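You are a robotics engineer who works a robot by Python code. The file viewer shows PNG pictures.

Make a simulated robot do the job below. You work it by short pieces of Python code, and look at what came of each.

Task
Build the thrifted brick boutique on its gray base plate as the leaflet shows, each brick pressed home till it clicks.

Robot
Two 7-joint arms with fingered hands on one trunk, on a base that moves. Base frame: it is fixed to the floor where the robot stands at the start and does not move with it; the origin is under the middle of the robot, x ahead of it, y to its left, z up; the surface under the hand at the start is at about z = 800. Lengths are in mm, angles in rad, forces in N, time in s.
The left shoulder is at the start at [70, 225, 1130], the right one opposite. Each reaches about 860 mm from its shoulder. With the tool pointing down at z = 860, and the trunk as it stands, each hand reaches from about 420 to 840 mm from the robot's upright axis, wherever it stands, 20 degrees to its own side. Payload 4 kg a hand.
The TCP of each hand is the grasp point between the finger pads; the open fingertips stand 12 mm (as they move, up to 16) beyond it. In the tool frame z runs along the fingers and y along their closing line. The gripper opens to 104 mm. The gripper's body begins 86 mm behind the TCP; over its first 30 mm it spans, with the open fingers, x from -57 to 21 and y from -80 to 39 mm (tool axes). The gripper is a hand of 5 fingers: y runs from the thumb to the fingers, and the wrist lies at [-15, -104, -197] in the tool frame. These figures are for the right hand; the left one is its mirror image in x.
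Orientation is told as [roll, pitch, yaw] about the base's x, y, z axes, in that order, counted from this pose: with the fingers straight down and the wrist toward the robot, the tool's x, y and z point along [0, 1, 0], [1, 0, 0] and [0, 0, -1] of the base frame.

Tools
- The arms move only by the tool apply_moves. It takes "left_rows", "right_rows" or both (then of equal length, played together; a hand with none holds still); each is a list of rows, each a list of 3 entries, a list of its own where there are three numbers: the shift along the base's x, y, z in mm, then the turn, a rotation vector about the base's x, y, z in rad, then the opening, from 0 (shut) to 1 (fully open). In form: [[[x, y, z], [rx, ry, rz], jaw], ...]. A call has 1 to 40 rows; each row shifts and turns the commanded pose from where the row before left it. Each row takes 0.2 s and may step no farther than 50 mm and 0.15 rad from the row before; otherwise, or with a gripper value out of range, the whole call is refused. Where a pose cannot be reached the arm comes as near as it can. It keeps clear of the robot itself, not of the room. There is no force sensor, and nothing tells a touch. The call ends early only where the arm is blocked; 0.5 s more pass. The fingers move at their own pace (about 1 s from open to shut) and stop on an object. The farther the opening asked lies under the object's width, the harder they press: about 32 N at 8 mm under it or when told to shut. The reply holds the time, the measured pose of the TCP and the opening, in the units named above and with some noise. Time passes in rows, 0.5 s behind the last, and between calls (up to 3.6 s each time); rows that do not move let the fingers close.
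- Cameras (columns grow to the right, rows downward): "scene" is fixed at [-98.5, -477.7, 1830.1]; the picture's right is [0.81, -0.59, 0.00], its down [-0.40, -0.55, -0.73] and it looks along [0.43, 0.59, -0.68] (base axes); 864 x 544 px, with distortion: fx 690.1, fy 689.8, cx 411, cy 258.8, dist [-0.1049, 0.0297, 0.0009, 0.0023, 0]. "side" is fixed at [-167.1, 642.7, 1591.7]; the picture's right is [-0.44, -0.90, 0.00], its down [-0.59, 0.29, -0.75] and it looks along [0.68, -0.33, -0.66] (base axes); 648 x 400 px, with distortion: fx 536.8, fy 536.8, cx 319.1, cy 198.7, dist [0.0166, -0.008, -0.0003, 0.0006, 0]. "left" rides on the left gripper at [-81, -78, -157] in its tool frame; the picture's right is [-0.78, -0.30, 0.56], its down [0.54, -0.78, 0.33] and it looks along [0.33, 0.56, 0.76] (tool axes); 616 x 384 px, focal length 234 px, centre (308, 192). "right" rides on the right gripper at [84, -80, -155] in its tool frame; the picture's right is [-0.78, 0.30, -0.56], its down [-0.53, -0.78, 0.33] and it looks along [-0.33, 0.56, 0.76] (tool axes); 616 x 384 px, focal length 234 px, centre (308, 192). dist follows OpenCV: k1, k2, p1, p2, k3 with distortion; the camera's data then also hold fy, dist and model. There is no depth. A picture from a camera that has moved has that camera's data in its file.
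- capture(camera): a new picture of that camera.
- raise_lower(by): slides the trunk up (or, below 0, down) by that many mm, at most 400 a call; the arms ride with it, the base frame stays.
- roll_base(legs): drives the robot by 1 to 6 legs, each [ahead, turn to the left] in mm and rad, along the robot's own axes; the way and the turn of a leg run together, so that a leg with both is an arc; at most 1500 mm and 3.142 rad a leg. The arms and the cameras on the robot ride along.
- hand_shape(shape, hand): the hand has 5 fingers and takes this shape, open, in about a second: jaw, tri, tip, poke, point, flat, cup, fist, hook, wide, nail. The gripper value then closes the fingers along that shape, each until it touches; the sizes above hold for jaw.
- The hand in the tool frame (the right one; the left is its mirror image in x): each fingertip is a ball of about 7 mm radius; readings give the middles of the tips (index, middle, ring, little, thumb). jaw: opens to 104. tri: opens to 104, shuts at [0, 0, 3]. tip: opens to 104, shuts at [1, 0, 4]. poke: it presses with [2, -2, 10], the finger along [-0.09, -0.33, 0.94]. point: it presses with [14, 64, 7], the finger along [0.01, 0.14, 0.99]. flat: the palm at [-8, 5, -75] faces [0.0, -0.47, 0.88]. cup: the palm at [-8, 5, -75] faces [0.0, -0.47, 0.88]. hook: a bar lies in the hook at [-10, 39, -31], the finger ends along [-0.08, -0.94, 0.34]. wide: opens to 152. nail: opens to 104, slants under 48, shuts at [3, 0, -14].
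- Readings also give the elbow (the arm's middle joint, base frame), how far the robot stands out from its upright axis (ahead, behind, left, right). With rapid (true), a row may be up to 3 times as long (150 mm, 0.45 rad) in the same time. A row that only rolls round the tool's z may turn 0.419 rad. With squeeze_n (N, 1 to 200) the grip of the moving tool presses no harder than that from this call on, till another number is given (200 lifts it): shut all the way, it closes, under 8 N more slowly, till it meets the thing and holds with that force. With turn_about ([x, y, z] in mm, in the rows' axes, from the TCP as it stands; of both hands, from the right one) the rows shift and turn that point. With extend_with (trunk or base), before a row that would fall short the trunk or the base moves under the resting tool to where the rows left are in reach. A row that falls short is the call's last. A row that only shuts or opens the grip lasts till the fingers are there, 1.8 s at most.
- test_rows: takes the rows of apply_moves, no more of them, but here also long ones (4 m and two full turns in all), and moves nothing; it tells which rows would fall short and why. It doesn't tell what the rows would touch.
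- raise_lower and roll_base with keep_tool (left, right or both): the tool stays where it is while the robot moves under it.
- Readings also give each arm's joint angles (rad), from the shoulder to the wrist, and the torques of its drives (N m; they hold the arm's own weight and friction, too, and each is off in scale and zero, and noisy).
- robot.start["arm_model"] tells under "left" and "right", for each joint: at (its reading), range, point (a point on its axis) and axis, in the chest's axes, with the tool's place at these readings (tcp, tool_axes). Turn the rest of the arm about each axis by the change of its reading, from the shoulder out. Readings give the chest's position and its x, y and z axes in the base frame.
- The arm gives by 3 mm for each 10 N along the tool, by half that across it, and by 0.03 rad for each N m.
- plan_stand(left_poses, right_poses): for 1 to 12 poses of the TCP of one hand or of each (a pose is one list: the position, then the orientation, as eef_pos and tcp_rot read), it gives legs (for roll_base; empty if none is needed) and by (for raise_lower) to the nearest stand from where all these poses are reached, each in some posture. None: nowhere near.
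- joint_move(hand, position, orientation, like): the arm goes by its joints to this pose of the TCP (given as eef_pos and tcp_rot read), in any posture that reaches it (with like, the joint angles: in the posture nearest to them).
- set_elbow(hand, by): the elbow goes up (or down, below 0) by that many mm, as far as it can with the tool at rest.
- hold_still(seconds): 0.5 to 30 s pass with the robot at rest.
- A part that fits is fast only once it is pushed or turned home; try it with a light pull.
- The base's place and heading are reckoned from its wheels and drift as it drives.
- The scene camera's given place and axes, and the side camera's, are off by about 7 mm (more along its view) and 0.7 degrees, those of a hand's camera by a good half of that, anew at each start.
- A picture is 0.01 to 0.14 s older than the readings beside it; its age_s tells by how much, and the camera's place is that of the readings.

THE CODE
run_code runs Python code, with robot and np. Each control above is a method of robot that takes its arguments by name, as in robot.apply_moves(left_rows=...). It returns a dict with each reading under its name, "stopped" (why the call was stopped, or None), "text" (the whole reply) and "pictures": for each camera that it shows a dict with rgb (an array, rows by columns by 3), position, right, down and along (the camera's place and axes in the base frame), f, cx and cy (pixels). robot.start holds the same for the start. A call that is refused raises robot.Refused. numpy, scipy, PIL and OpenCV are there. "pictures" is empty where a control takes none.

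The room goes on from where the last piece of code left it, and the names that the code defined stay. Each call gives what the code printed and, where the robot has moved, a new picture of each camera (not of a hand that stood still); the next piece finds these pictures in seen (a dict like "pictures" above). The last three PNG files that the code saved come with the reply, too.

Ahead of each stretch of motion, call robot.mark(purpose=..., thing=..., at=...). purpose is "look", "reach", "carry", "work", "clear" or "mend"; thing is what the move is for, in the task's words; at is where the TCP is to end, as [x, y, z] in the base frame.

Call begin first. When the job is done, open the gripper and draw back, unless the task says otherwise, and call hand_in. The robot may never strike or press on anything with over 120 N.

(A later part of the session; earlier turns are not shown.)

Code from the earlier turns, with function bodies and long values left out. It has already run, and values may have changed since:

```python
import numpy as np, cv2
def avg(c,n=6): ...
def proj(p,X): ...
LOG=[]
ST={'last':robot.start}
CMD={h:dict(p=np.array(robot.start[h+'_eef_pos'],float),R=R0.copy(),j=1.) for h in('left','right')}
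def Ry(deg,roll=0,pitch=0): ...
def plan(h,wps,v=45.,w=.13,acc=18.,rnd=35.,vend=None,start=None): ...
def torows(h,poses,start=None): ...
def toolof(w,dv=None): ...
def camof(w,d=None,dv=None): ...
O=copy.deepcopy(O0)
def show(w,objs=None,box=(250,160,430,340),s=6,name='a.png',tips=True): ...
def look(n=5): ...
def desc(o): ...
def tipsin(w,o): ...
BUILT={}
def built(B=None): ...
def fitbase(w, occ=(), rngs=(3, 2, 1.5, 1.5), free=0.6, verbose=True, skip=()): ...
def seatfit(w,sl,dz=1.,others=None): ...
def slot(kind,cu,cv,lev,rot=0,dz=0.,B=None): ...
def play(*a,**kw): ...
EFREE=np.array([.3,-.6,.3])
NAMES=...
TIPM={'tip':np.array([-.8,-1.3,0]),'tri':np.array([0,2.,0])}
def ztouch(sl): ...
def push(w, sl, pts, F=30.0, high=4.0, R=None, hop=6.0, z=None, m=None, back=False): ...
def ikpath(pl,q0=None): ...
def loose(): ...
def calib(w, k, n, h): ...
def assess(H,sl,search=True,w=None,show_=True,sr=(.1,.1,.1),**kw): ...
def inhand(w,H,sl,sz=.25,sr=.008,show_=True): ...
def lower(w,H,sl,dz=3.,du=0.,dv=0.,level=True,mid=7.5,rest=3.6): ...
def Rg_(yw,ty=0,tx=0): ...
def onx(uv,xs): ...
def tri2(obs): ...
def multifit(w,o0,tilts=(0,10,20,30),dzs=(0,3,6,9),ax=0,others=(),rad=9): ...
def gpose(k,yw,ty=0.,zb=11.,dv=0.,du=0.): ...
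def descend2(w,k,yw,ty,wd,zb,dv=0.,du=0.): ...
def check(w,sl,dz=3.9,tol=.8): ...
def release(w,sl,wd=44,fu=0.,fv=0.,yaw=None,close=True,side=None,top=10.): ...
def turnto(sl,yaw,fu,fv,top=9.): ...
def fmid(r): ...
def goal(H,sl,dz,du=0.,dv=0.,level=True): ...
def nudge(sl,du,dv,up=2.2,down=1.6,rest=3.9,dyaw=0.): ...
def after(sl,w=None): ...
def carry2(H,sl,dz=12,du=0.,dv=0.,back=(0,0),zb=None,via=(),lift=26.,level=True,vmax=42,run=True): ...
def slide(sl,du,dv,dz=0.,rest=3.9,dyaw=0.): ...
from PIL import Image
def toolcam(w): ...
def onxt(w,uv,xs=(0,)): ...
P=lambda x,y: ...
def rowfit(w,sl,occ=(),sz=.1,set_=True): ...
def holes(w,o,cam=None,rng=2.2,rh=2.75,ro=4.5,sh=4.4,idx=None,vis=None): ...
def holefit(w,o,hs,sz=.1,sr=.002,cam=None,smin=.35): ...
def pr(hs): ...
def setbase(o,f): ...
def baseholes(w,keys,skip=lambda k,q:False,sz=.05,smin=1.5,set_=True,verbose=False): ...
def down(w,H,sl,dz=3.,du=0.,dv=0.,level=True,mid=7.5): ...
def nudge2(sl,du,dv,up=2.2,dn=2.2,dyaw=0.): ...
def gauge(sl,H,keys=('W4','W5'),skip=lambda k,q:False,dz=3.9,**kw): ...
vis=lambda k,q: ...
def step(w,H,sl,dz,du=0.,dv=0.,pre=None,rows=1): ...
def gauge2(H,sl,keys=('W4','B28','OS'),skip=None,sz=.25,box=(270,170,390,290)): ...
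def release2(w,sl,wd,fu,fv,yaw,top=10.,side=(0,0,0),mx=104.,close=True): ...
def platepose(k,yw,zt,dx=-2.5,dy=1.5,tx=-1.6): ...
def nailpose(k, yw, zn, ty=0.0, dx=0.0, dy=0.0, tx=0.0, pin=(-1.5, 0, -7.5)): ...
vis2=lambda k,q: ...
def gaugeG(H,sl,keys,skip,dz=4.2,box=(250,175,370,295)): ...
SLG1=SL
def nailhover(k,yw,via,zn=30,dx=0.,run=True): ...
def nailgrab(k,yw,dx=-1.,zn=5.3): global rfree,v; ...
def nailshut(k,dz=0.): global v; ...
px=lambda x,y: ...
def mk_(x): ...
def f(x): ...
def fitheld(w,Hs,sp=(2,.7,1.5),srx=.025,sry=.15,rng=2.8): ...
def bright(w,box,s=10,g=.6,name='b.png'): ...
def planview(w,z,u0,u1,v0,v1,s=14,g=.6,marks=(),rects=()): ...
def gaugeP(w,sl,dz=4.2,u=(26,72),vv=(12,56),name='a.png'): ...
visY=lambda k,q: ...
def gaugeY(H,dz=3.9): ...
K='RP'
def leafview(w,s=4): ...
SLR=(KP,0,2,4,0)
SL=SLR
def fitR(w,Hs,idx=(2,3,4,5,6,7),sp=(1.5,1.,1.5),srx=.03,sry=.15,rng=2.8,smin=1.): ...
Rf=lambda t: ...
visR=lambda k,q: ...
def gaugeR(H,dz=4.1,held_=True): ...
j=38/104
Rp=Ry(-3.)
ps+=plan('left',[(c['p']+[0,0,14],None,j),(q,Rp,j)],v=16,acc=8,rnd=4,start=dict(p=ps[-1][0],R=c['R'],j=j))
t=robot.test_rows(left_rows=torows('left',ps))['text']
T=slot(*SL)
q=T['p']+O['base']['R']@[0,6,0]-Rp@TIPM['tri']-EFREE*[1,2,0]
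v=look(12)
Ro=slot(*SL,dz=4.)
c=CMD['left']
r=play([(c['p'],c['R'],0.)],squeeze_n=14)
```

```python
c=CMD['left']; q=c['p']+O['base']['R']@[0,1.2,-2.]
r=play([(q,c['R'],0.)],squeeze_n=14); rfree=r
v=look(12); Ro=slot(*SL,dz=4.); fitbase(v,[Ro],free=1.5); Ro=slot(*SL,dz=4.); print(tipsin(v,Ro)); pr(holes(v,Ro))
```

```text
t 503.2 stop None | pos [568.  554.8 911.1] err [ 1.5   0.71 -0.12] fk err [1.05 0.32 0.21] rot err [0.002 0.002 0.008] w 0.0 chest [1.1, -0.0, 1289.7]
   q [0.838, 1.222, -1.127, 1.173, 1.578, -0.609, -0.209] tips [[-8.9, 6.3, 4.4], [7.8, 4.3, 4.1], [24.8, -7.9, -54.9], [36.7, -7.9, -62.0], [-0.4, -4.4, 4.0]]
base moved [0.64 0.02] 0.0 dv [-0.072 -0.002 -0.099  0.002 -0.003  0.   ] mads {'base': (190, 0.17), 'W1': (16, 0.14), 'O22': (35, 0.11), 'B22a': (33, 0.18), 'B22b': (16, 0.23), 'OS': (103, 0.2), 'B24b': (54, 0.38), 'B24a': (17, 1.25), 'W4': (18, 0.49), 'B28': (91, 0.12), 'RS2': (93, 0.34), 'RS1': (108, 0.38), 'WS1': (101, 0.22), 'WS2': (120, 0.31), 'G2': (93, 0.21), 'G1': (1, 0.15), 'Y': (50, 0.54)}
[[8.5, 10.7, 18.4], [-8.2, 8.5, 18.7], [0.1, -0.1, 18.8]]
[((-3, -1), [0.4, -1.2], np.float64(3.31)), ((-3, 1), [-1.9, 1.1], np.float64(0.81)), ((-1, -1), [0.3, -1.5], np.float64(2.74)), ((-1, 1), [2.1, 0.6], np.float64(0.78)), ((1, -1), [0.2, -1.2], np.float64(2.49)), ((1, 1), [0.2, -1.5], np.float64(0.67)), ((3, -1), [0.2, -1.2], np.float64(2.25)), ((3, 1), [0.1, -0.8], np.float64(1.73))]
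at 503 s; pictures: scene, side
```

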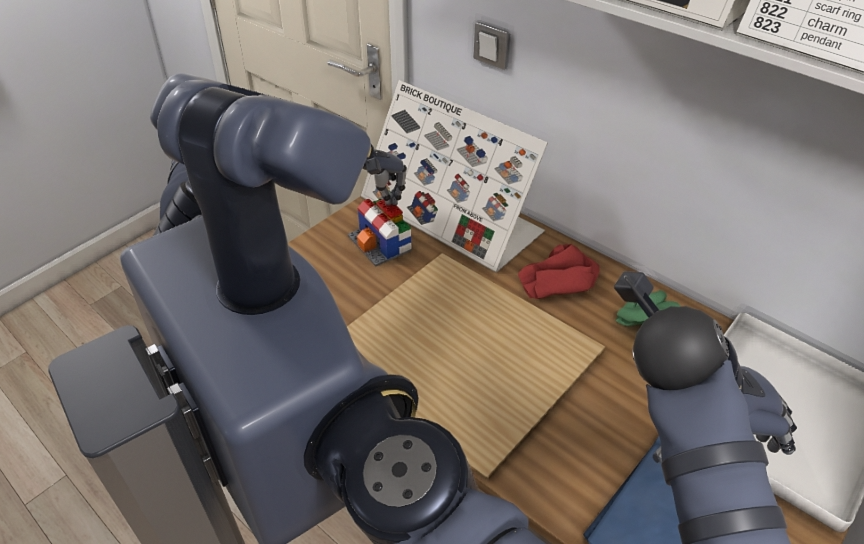

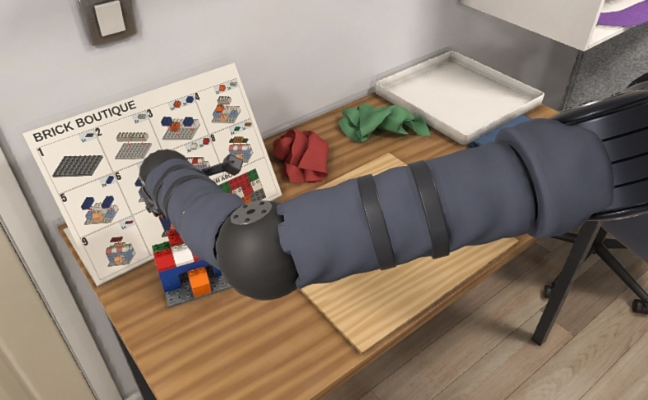

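```python
r=push(v,SL,[(0,6.5)],F=35,m=np.array([0,2.3,0]),hop=1.)
v=look(12); Ro=slot(*SL,dz=1.); fitbase(v,[Ro],free=2.5); fitbase(v,[Ro],free=1.5); n=seatfit(v,SL); Ro=slot(*SL); print(tipsin(v,Ro)); pr(holes(v,Ro)); show(v,[Ro]+built(),box=(260,170,400,310),s=7,tips=False); bright(v,(260,170,400,310),7,.7)
```

```text
t 505.0 stop None | pos [566.4 553.6 905.5] err [ 5.84 -1.48 24.08] fk err [ 5.92 -3.39 21.49] rot err [-0.004 -0.04   0.018] w 0.0 chest [-3.3, -3.8, 1290.9]
   q [0.798, 1.21, -1.108, 1.152, 1.614, -0.55, -0.244] tips [[-7.9, 4.7, 2.7], [9.5, 2.3, 3.6], [24.8, -5.1, -65.5], [37.0, -5.5, -71.3], [-1.4, -0.8, 2.2]]
force [ 4.6 -1.1 33. ] rows 5
base moved [-1.55 -0.42] 0.04 dv [ 0.062  0.017  0.586  0.003 -0.004 -0.   ] mads {'base': (192, 0.18), 'W1': (17, 0.22), 'O22': (38, 0.16), 'B22a': (35, 0.18), 'B22b': (18, 0.26), 'OS': (107, 0.22), 'B24b': (56, 0.6), 'B24a': (18, 0.51), 'W4': (21, 0.54), 'B28': (97, 0.14), 'RS2': (95, 0.36), 'RS1': (111, 0.44), 'WS1': (103, 0.19), 'WS2': (124, 0.27), 'G2': (94, 0.2), 'G1': (5, 0.3), 'Y': (53, 0.49)}
base moved [-0.06 -0.02] 0.0 dv [ 0.007  0.002  0.581  0.003 -0.003 -0.   ] mads {'base': (192, 0.18), 'W1': (17, 0.22), 'O22': (38, 0.16), 'B22a': (35, 0.19), 'B22b': (18, 0.26), 'OS': (107, 0.23), 'B24b': (56, 0.6), 'B24a': (18, 0.51), 'W4': (21, 0.53), 'B28': (97, 0.13), 'RS2': (95, 0.36), 'RS1': (111, 0.44), 'WS1': (103, 0.18), 'WS2': (124, 0.27), 'G2': (94, 0.2), 'G1': (5, 0.93), 'Y': (53, 0.5)}
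   seat dz -0.42 tilt [ 3.4 -2. ] mad 0.34 | level: dz -0.53 mad 0.66 n 185
[[8.4, 10.3, 18.1], [-8.9, 7.6, 17.1], [2.0, 4.6, 18.4]]
[((-3, -1), [-1.5, 1.6], np.float64(2.19)), ((-3, 1), [-0.3, 2.1], np.float64(1.07)), ((-1, -1), [-1.5, 1.6], np.float64(2.19)), ((-1, 1), [0.6, -2.1], np.float64(1.31)), ((1, -1), [-1.1, 1.9], np.float64(1.89)), ((1, 1), [0.9, -2.0], np.float64(0.46)), ((3, -1), [-0.9, 2.0], np.float64(2.22)), ((3, 1), [-0.3, 1.8], np.float64(2.4))]
at 505 s; pictures: scene, right, left, side, a.png, b.png
```

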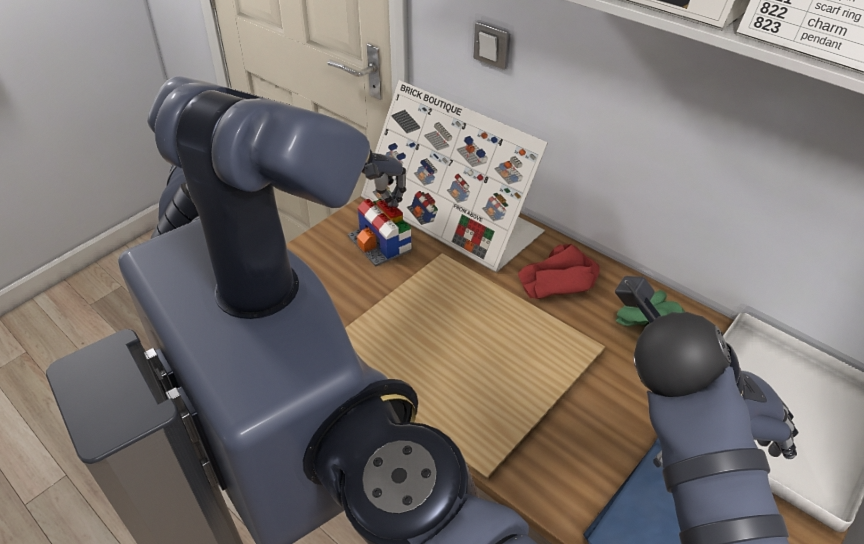

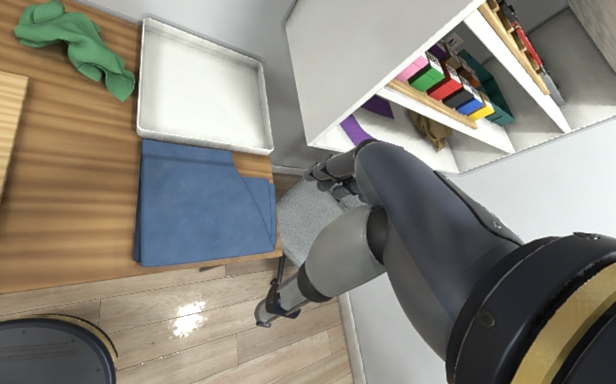

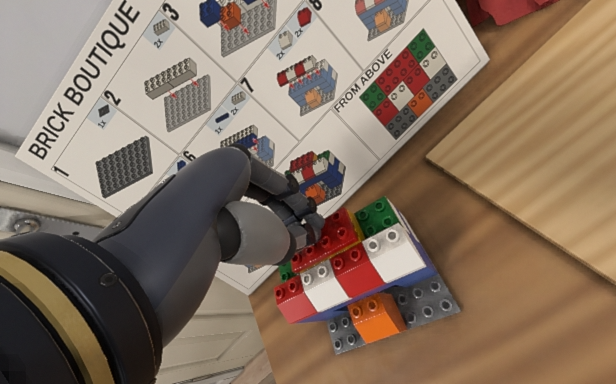

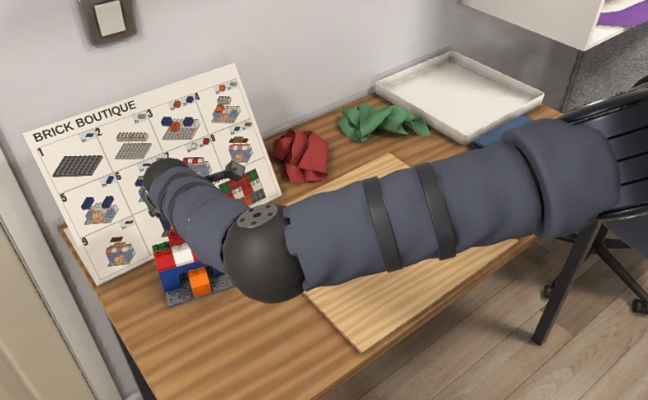

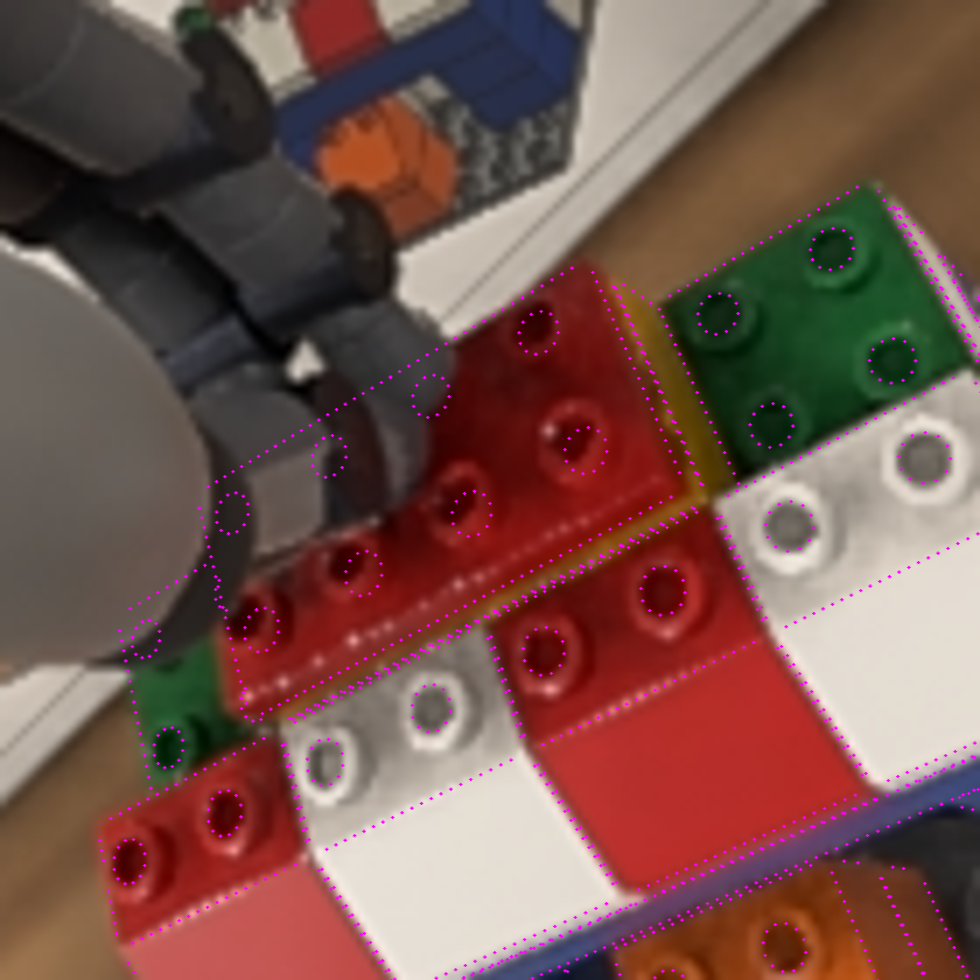

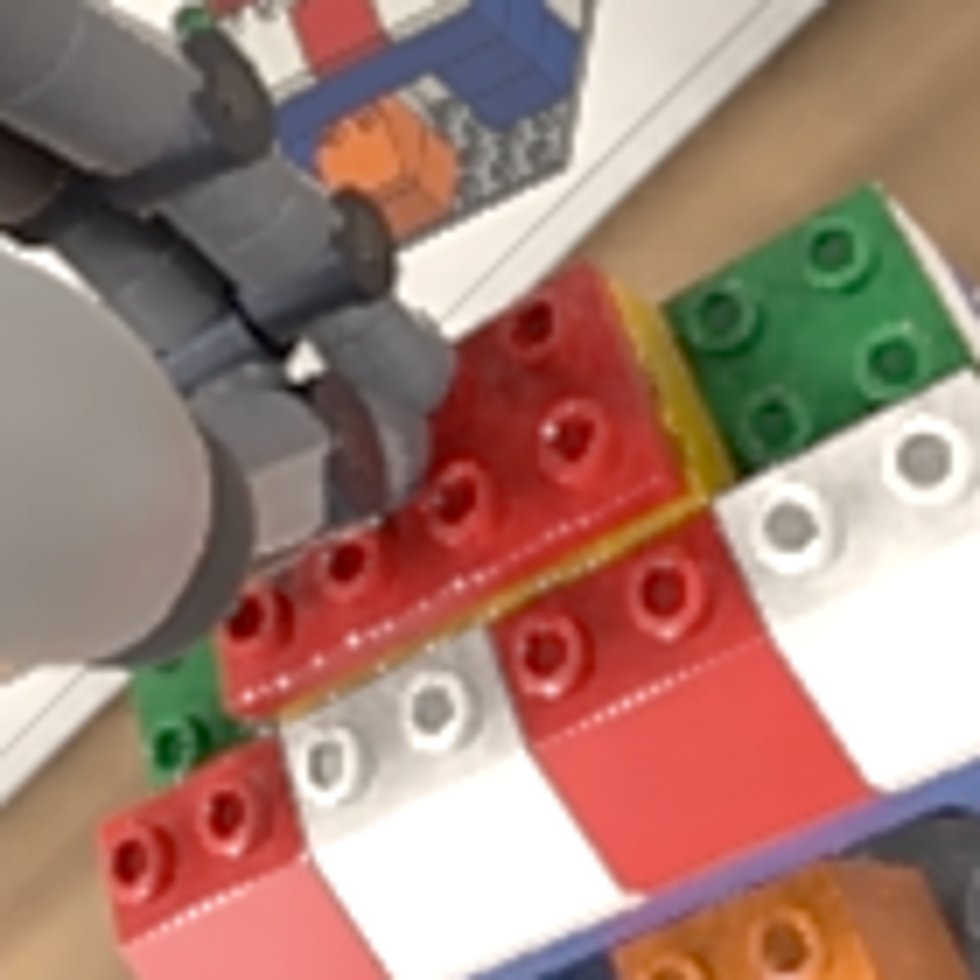

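```python
r=push(v,SL,[(0,-5.5)],F=36,m=np.array([0,2.3,0]),hop=3.)
v=look(12); Ro=slot(*SL,dz=0.); fitbase(v,[Ro],free=2.5); fitbase(v,[Ro],free=1.5); n=seatfit(v,SL,dz=.3); Ro=slot(*SL); print(tipsin(v,Ro)); pr(holes(v,Ro)); show(v,[Ro]+built(),box=(260,160,400,300),s=7,tips=False); bright(v,(260,160,400,300),7,.7)
```

```text
t 507.3 stop None | pos [552.8 553.8 904.1] err [ 6.09 -1.51 23.36] fk err [ 4.51 -3.88 18.78] rot err [-0.001 -0.034  0.014] w 0.0 chest [-3.3, -5.5, 1289.7]
   q [0.799, 1.257, -1.161, 1.203, 1.641, -0.515, -0.232] tips [[-7.8, 3.9, 2.9], [9.2, 0.9, 2.7], [24.8, -3.4, -66.0], [37.0, -5.5, -71.3], [-0.5, -2.2, 2.1]]
force [ 0.2 -2.5 35.4] rows 10
base moved [-0.22 -0.56] -0.13 dv [ 0.009  0.022  1.533  0.004 -0.004 -0.   ] mads {'base': (196, 0.22), 'W1': (16, 0.27), 'O22': (36, 0.68), 'B22a': (34, 0.33), 'B22b': (18, 0.38), 'OS': (104, 0.21), 'B24b': (54, 0.7), 'B24a': (18, 0.42), 'W4': (19, 0.55), 'B28': (93, 0.18), 'RS2': (49, 0.29), 'RS1': (107, 0.48), 'WS1': (79, 0.11), 'WS2': (120, 0.23), 'G2': (90, 0.18), 'Y': (37, 0.5)}
base moved [-0.01 -0.02] -0.0 dv [ 0.001  0.003  1.526  0.004 -0.004 -0.   ] mads {'base': (196, 0.22), 'W1': (16, 0.27), 'O22': (36, 0.68), 'B22a': (34, 0.33), 'B22b': (18, 0.38), 'OS': (104, 0.21), 'B24b': (54, 0.69), 'B24a': (18, 0.42), 'W4': (19, 0.55), 'B28': (93, 0.18), 'RS2': (49, 0.29), 'RS1': (107, 0.48), 'WS1': (79, 0.12), 'WS2': (120, 0.23), 'G2': (90, 0.18), 'Y': (37, 0.49)}
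   seat dz -0.94 tilt [ 0.7 -0.5] mad 0.29 | level: dz -0.84 mad 0.35 n 125
[[8.1, -4.8, 16.8], [-8.8, -8.1, 16.9], [0.9, -11.0, 17.4]]
[((-3, -1), [-0.0, 2.2], np.float64(0.96)), ((-3, 1), [0.5, -2.1], np.float64(0.62)), ((-1, -1), [0.7, -1.4], np.float64(1.36)), ((-1, 1), [-1.9, 1.1], np.float64(1.35)), ((1, -1), [1.1, -1.9], np.float64(0.92)), ((1, 1), [1.1, 1.9], np.float64(1.33)), ((3, -1), [0.4, -0.4], np.float64(1.52)), ((3, 1), [1.2, 1.7], np.float64(2.03))]
at 507 s; pictures: scene, left, side, a.png, b.png
```

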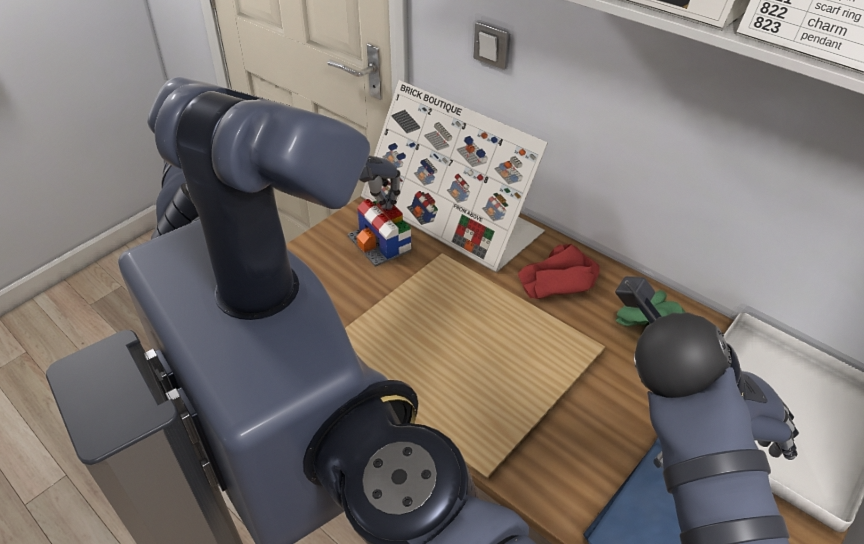

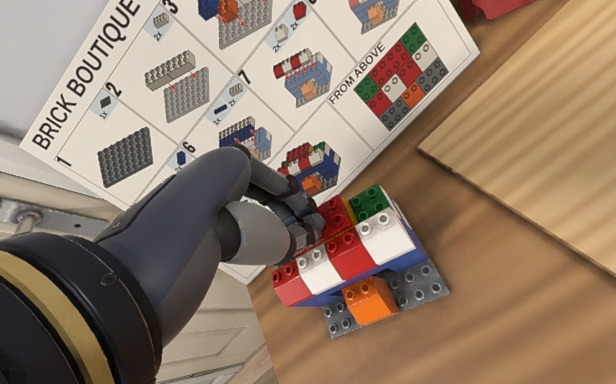

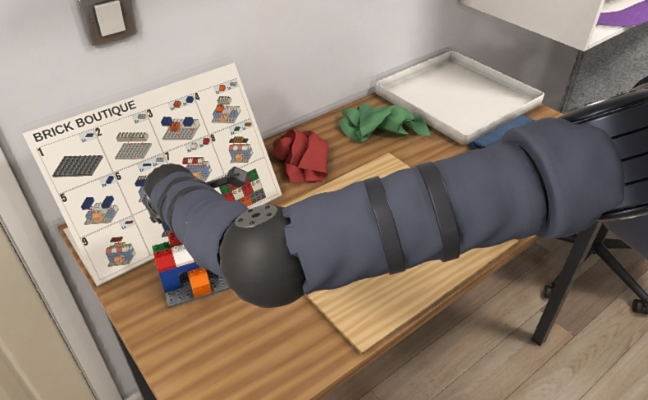

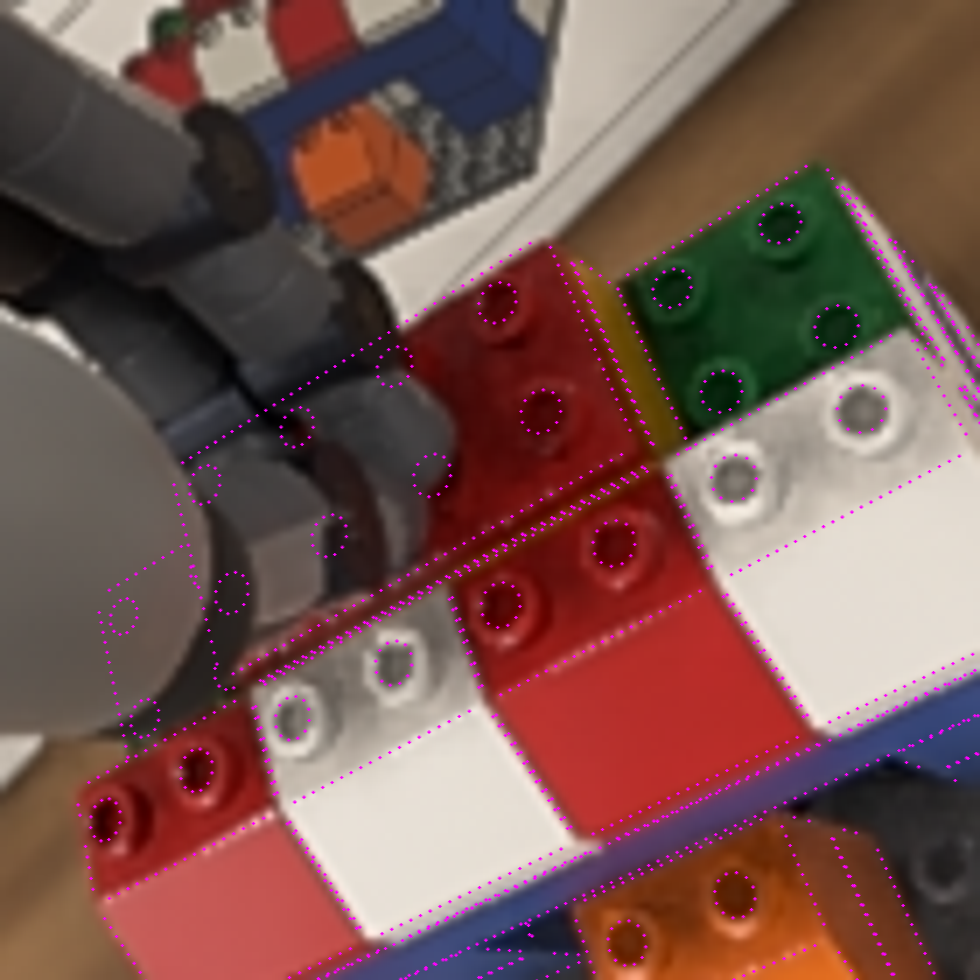

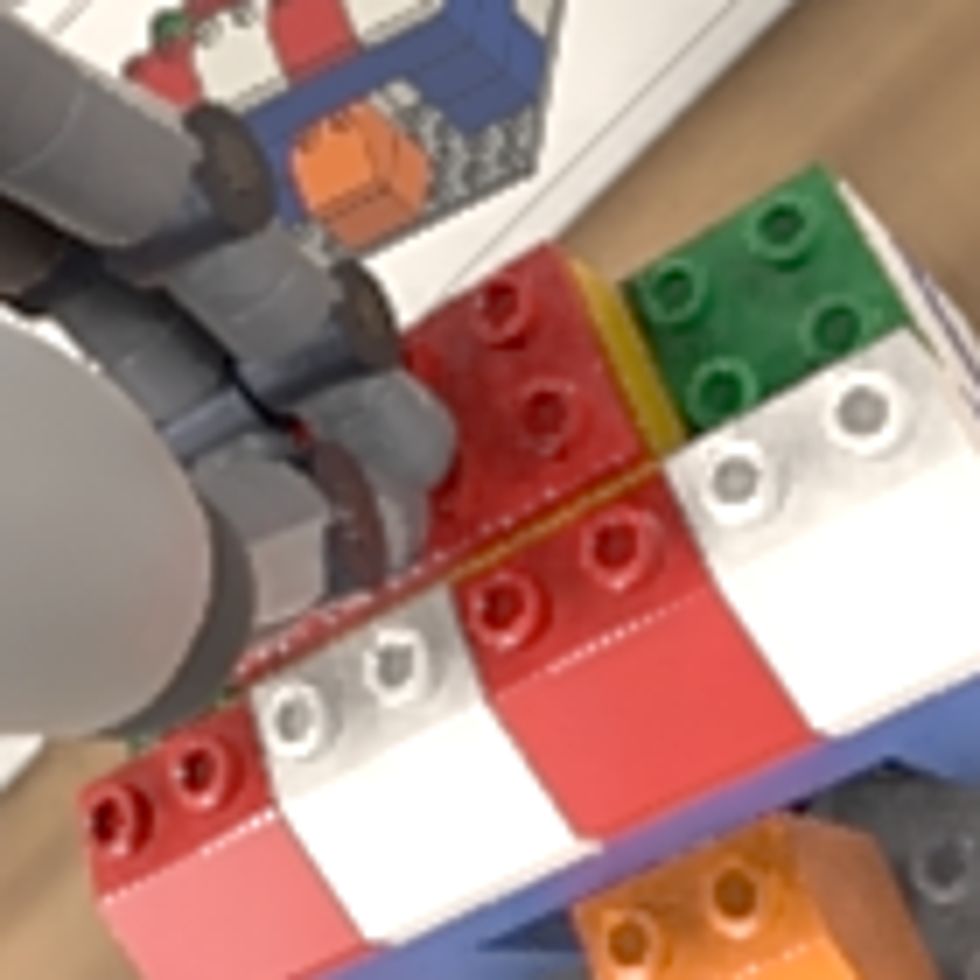

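```python
BUILT['RP']=SLR
B=O['base']; p,R=toolof(v); cam=camof(v); ct=(cam['position']-p)@R
def simcam(p2,R2):
    c2=dict(cam); c2['position']=p2+R2@ct
    for k_ in ('right','down','along'): c2[k_]=R2@(R.T@cam[k_])
    return c2
print(cam.keys())
corners=np.array([[a,b,z] for a in (-64,64) for b,z in ((-48,7),(-16,70),(48,80),(16,90))],float)@B['R'].T+B['p']
im=v['rgb'].copy()
cols=[(255,0,255),(0,255,255),(0,255,0),(255,255,0)]
for (u_,v_,z_,yw_),col in zip([(-45,-35,925,-3),(-60,-50,930,-3),(-80,-60,935,-3),(-60,-80,935,10)],cols):
    p2=B['p']+B['R']@[u_,v_,0]; p2[2]=z_; uv=proj(simcam(p2,Ry(yw_)),corners); print(p2.round(0),np.linalg.norm(simcam(p2,Ry(yw_))['position']-slot(*SL)['p']).round(0))
    cv2.polylines(im,[cv2.convexHull(uv.round().astype(np.int32))],True,col,1)
Image.fromarray(im).resize((1232,768)).save('a.png')
```

```text
dict_keys(['position', 'right', 'down', 'along', 'f', 'cx', 'cy', 'age_s', 'rgb', '_f', 'name', 'read', 'cmd', 'mask', 'T0', 'dv'])
[497. 601. 925.] 251.0
[482. 617. 930.] 262.0
[474. 637. 935.] 272.0
[453. 619. 935.] 274.0
at 507 s; pictures: a.png
```

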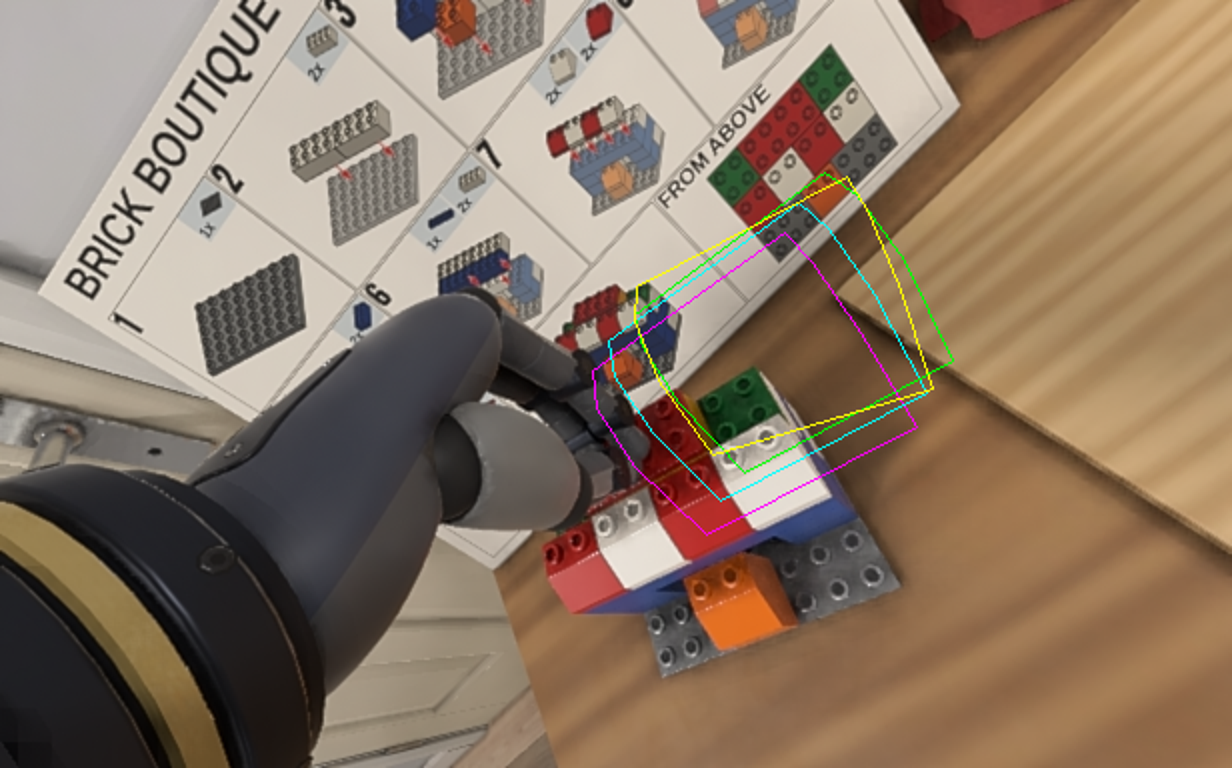

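```python
c=CMD['left']; q0=ST['touch']; p2=B['p']+B['R']@[-60,-80,0]; p2[2]=935; R2=Ry(8)
pre=[((c['p']+q0)/2,c['R'],0.),(q0+[0,0,.5],c['R'],0.)]
pl=pre+plan('left',[(q0+[0,0,17],None,0.),(np.r_[(q0*.8+p2*.2)[:2],931],None,.2),(p2,R2,1.)],v=30,acc=12,rnd=10,vend=6,start=dict(p=pre[-1][0],R=c['R'],j=0.))
t=robot.test_rows(left_rows=torows('left',pl))['text']; print(len(pl),ikpath(pl),t[:22]); assert 'every row' in t
robot.mark(purpose='clear',thing='brick boutique',at=[float(a) for a in p2])
r=play(pl,squeeze_n=14)
v=look(20); fitbase(v,[],free=4); fitbase(v,[],free=2); fitbase(v,[],free=1.5); print(desc(O['base']))
for k_ in BUILT:
    try: print(k_,end=' '); seatfit(v,BUILT[k_],dz=.5,others=[slot(*BUILT[a]) for a in BUILT if a!=k_]+[O['base']])
    except Exception as e: print('hidden')
show(v,built(),box=(305,80,480,240),s=6,tips=False); bright(v,(305,80,480,240),6,.75)
```

```text
10 (True, np.float64(0.98), array([ 0.7 ,  1.59, -1.22,  1.44,  1.7 , -0.41, -0.05])) every row is in reach

t 509.8 stop None | pos [450.4 618.7 935.1] err [-2.12  0.12  0.1 ] fk err [-1.3  -0.98 -0.13] rot err [ 0.002 -0.004  0.003] w 93.6 chest [-0.5, -0.5, 1289.5]
   q [0.674, 1.592, -1.203, 1.452, 1.682, -0.401, -0.033] tips [[-7.9, 55.5, 4.1], [9.1, 53.1, 5.0], [25.1, -6.6, -54.5], [36.0, -8.2, -61.9], [-0.2, -54.3, 2.8]]
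base moved [-0.06  1.08] 0.01 dv [ 0.001 -0.017  0.456  0.001 -0.001 -0.   ] mads {'base': (216, 0.13), 'O22': (26, 0.64), 'B22a': (19, 0.41), 'B22b': (16, 0.35), 'OS': (85, 0.24), 'B24b': (19, 0.51), 'B24a': (14, 0.39), 'B28': (65, 0.08), 'RS2': (78, 0.18), 'RS1': (92, 0.26), 'WS1': (84, 0.19), 'WS2': (99, 0.21), 'G2': (66, 0.22), 'G1': (55, 0.24), 'Y': (45, 0.52), 'RP': (163, 0.26)}
base moved [0.   0.02] 0.0 dv [-0.    -0.001  0.457  0.001 -0.001 -0.   ] mads {'base': (216, 0.13), 'O22': (26, 0.64), 'B22a': (19, 0.41), 'B22b': (16, 0.35), 'OS': (85, 0.24), 'B24b': (19, 0.51), 'B24a': (14, 0.39), 'B28': (65, 0.08), 'RS2': (78, 0.18), 'RS1': (92, 0.26), 'WS1': (84, 0.19), 'WS2': (99, 0.21), 'G2': (66, 0.22), 'G1': (55, 0.24), 'Y': (45, 0.52), 'RP': (163, 0.26)}
base moved [0. 0.] 0.0 dv [-0.    -0.     0.457  0.001 -0.001 -0.   ] mads {'base': (216, 0.13), 'O22': (26, 0.64), 'B22a': (19, 0.41), 'B22b': (16, 0.35), 'OS': (85, 0.24), 'B24b': (19, 0.51), 'B24a': (14, 0.39), 'B28': (65, 0.08), 'RS2': (78, 0.18), 'RS1': (92, 0.26), 'WS1': (84, 0.19), 'WS2': (99, 0.21), 'G2': (66, 0.22), 'G1': (55, 0.24), 'Y': (45, 0.52), 'RP': (163, 0.26)}
p [528.99 555.32 800.68] yaw -93.18 tilt [0. 0.]
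W1 hidden
W2 hidden
O22    seat dz 0.22 tilt [0.3 0.8] mad 0.20 | level: dz 0.28 mad 0.21 n 67
B22a    seat dz 0.37 tilt [-2.   0.2] mad 0.09 | level: dz 0.42 mad 0.05 n 44
B22b    seat dz 0.29 tilt [-0.3 -0.5] mad 0.12 | level: dz 0.11 mad 0.11 n 41
OS    seat dz 0.75 tilt [0.6 0.3] mad 0.23 | level: dz 0.45 mad 0.24 n 139
W3 hidden
B24b    seat dz 0.15 tilt [1.3 0.2] mad 0.27 | level: dz -0.02 mad 0.40 n 45
B24a    seat dz -0.90 tilt [-0.6 -0.1] mad 0.20 | level: dz -0.86 mad 0.19 n 37
W5 hidden
W4    seat dz 1.12 tilt [-0.4 -0. ] mad 0.03 | level: dz 1.39 mad 0.05 n 1
B28    seat dz -1.06 tilt [1.1 0. ] mad 0.05 | level: dz -0.22 mad 0.07 n 164
RS2    seat dz 1.07 tilt [1.3 1. ] mad 0.16 | level: dz 0.46 mad 0.20 n 112
RS1    seat dz 1.97 tilt [4.  0.7] mad 0.20 | level: dz 0.15 mad 0.26 n 151
WS1    seat dz 0.68 tilt [1.3 0.6] mad 0.19 | level: dz 0.15 mad 0.21 n 123
WS2    seat dz 0.59 tilt [ 1.3 -0.1] mad 0.19 | level: dz 0.18 mad 0.22 n 147
G2    seat dz -0.19 tilt [-0.3 -0.1] mad 0.23 | level: dz -0.25 mad 0.20 n 77
G1    seat dz 0.35 tilt [-2.1  2.3] mad 0.24 | level: dz 0.12 mad 0.28 n 62
Y    seat dz 0.41 tilt [-0.3 -1.1] mad 0.22 | level: dz 0.67 mad 0.33 n 73
RP    seat dz -0.17 tilt [ 0.6 -0.3] mad 0.18 | level: dz -0.32 mad 0.19 n 238
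at 510 s; pictures: scene, right, left, side, a.png, b.png
```

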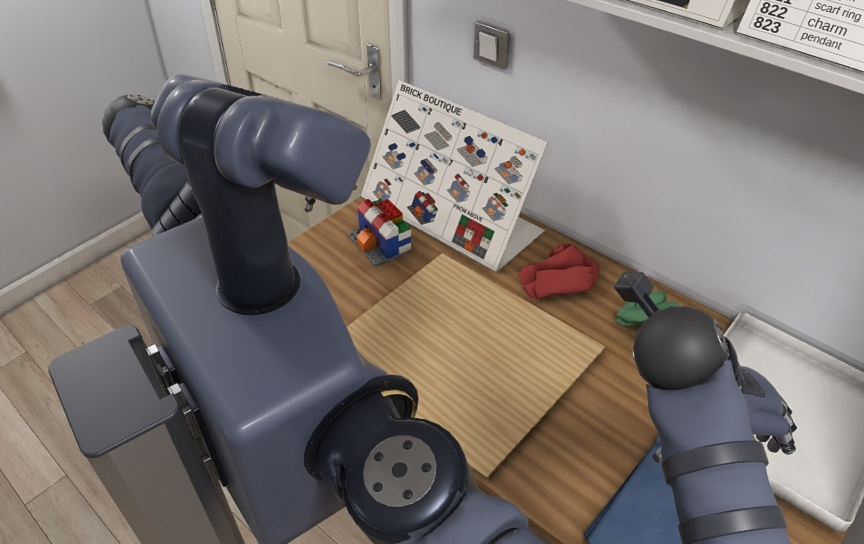

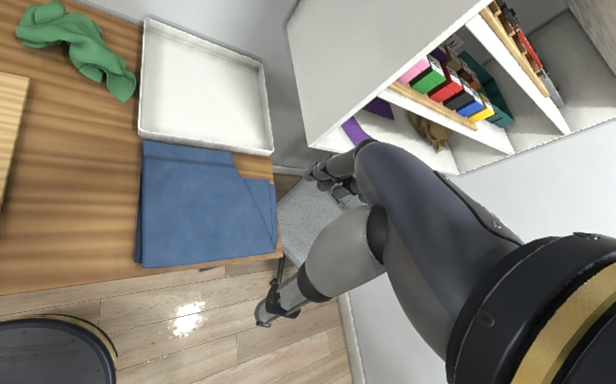

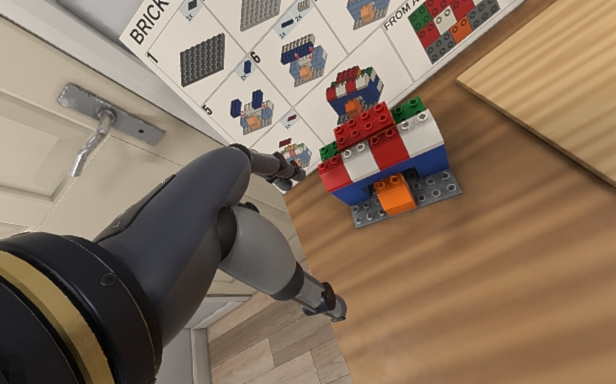

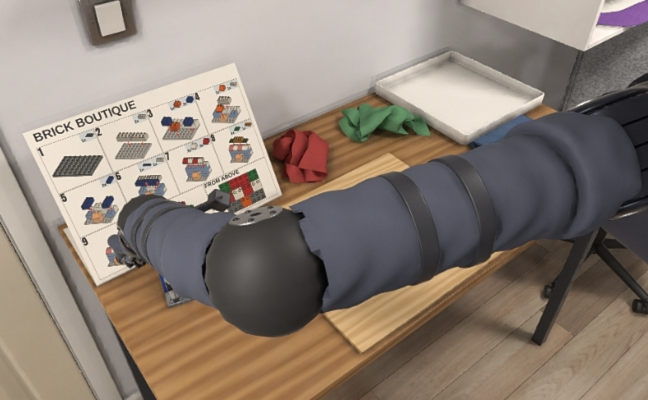

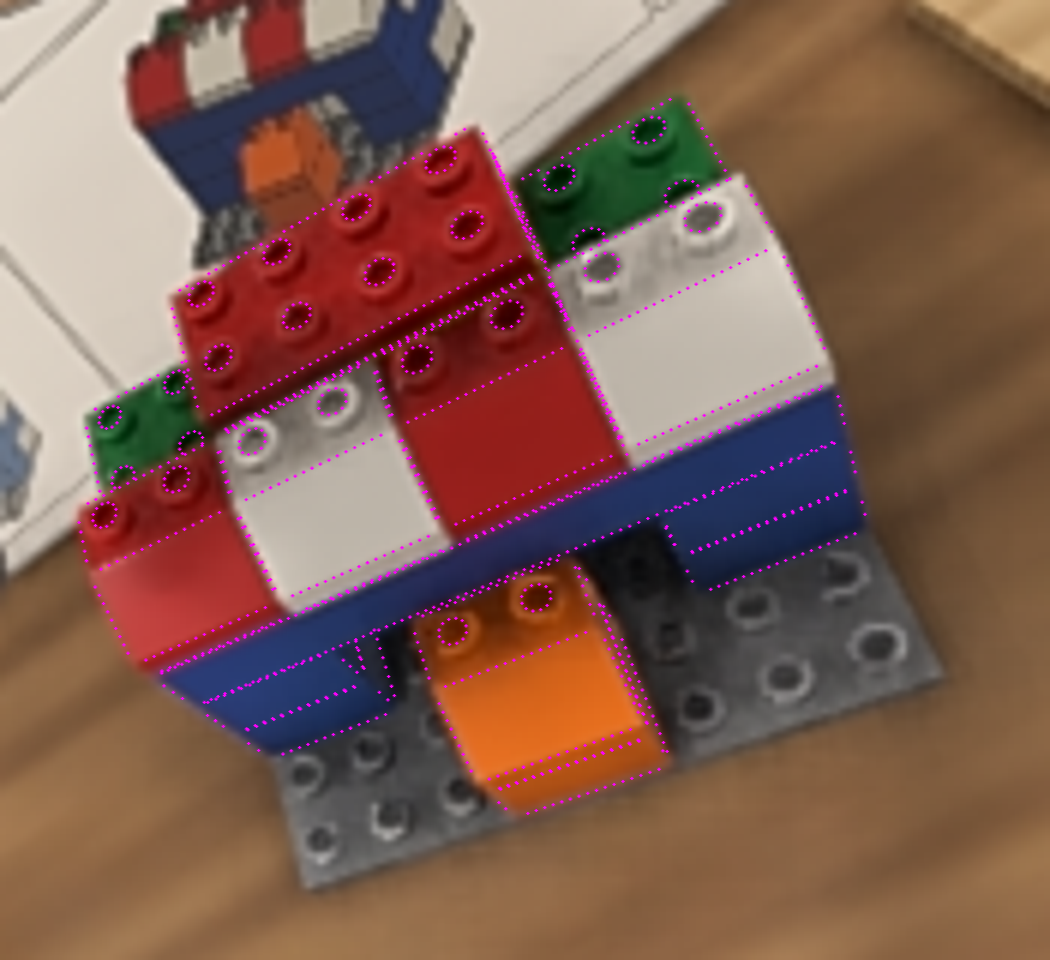

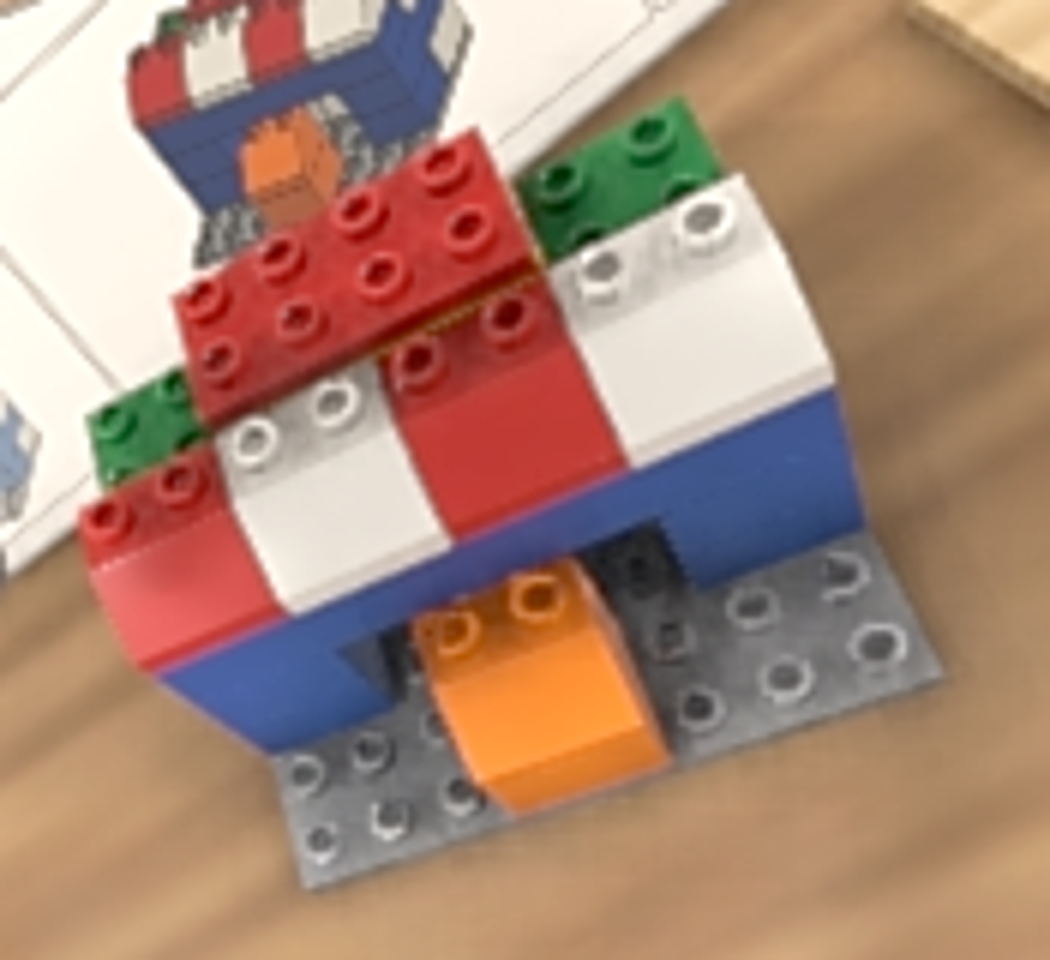

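```python
for k_ in ['RP','G1','G2','RS2','WS1','RS1','WS2','OS']:
    o=slot(*BUILT[k_]); hs=holes(v,o); print(k_,[(tuple((((o['R']@q['P']+o['p'])-O['base']['p'])@O['base']['R'])[:2].round(0).astype(int).tolist()),((o['R']@np.r_[q['d'],0])@O['base']['R'])[:2].round(1).tolist(),round(float(q['sc']),1)) for q in hs])
a2=avg('scene',16); im=a2['rgb']; bright({'rgb':im},(340,185,430,275),10,.7,'a.png')
s0=robot.start['pictures']['scene']['rgb']
Image.fromarray(np.vstack([s0[60:500,280:864],np.clip(im,0,255).astype(np.uint8)[60:500,280:864]])).resize((876,1320)).save('b.png')
```

```text
RP [((-24, 24), [-0.0, -0.1], 2.1), ((-24, 40), [-0.2, 0.4], 2.8), ((-8, 24), [-0.0, -0.4], 2.2), ((-8, 40), [-0.0, -0.2], 2.7), ((8, 24), [-0.0, -0.2], 2.7), ((8, 40), [-0.1, -0.2], 2.6), ((24, 24), [-0.1, -0.2], 2.8), ((24, 40), [-0.0, 0.1], 2.5)]
G1 [((-40, 24), [-0.9, 1.1], 2.0), ((-56, 24), [0.1, 0.2], 1.3), ((-40, 40), [-0.4, 0.8], 3.3), ((-56, 40), [-0.4, 0.8], 3.0)]
G2 [((56, 24), [-0.2, 0.6], 2.8), ((40, 24), [0.6, 0.8], 2.6), ((56, 40), [-0.1, -0.0], 2.9), ((40, 40), [0.1, -0.0], 2.8)]
RS2 [((-56, 8), [-0.3, 0.4], 2.7), ((-40, 8), [-0.2, 0.3], 2.0)]
WS1 [((-24, 8), [0.2, -0.0], 2.7), ((-8, 8), [-0.1, -0.2], 2.9)]
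RS1 [((8, 8), [0.1, -0.0], 2.6), ((24, 8), [0.3, -0.1], 2.7)]
WS2 [((40, 8), [0.3, -0.1], 3.2), ((56, 8), [-0.0, -0.3], 3.7)]
OS [((-8, -24), [0.3, -0.2], 1.5), ((8, -24), [0.3, -0.1], 2.6)]
at 513 s; pictures: a.png, b.png
```

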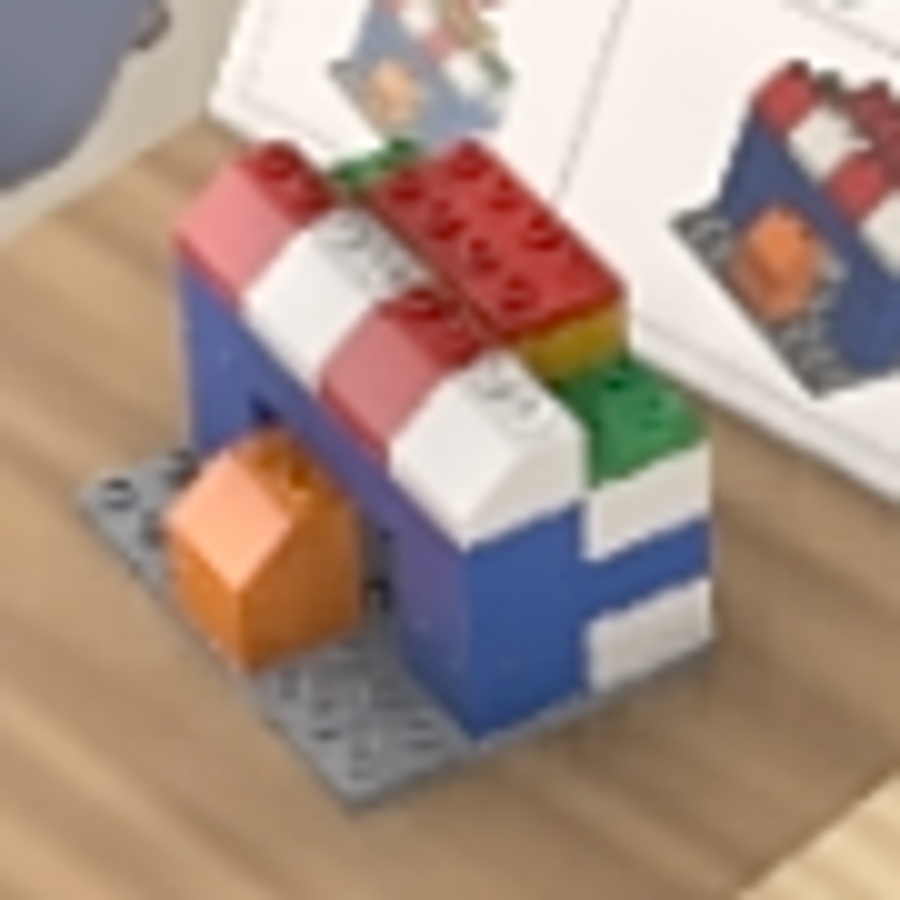

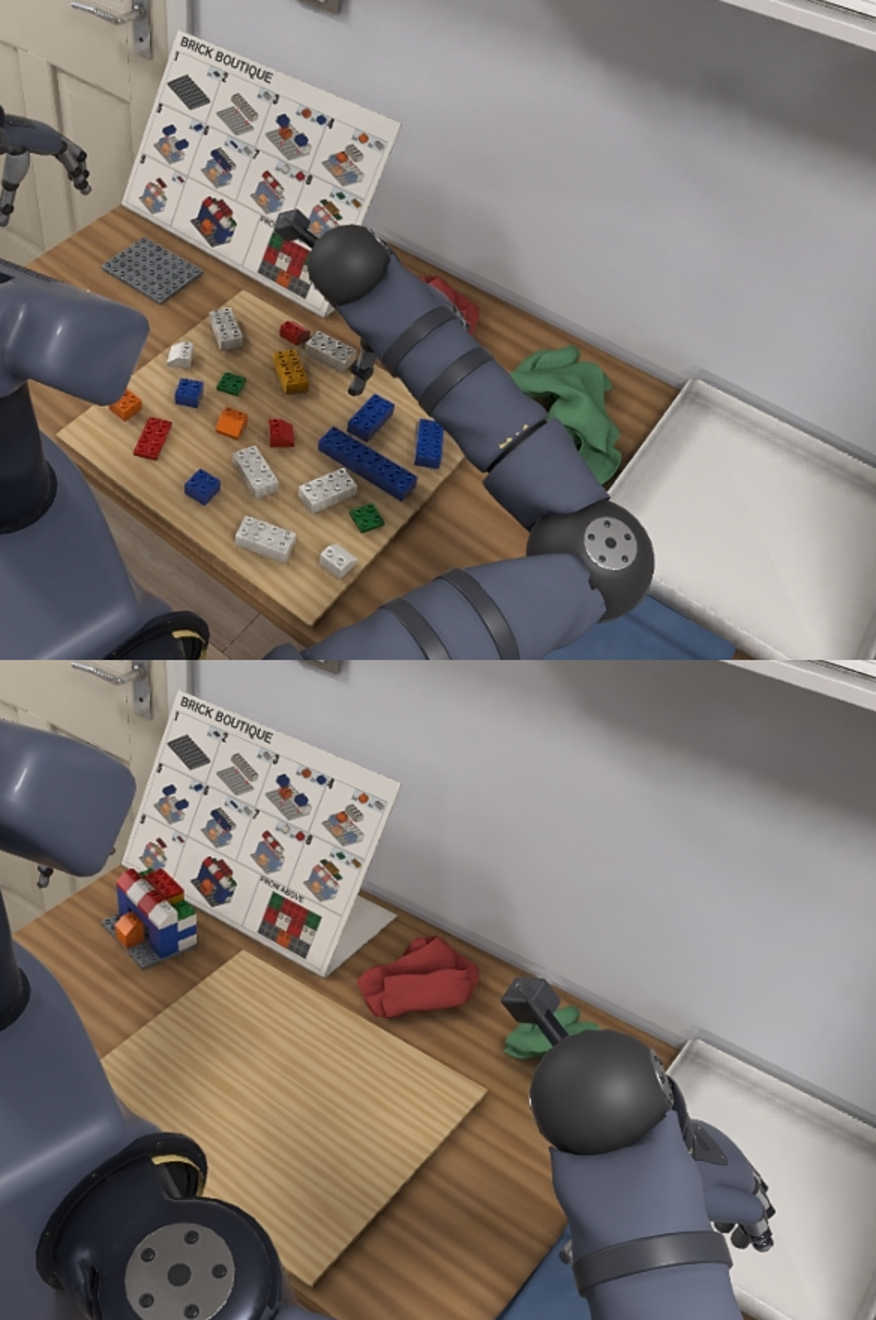

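```python
print(type(LOG),len(LOG)); 
for nm_ in ['w','v2','w6']:
    try: print(nm_,globals()[nm_]['read']['t'])
    except Exception as e: print(nm_,e)
zf=slot(*SLG1)['p'][2]; v3=look(30); v3['dv']=v['dv'].copy()
mkL=[(-a,b) for a in (40,56) for b in (24,40)]; mkR=[(a,b) for a in (40,56) for b in (24,40)]
iL=[planview(v3,zf+10.15,-72,-26,16,56,marks=mkL),planview(v3,zf+5.75,-72,-26,16,56,rects=[(-63.76,-32.24,16.24,47.76)])]
iR=[planview(v3,zf+10.15,26,72,16,56,marks=mkR),planview(v3,zf+5.75,26,72,16,56,rects=[(32.24,63.76,16.24,47.76)])]
Image.fromarray(np.vstack([np.hstack([iL[0],iR[0]]),np.hstack([iL[1],iR[1]])])).save('a.png')
i7=planview(v3,zf+19.2+4.4,-72,-4,-4,20,s=16,marks=[(a,8) for a in (-56,-40,-24,-8)]); i8=planview(v3,zf+19.2,-72,-4,-4,24,s=16,rects=[(-63.76,-32.24,0,15.76),(-31.76,-.24,0,15.76)])
Image.fromarray(np.vstack([i7,i8])).save('b.png')
```

```text
<class 'list'> 222
w 485.9
v2 442.8
w6 'read'
at 516 s; pictures: a.png, b.png
```

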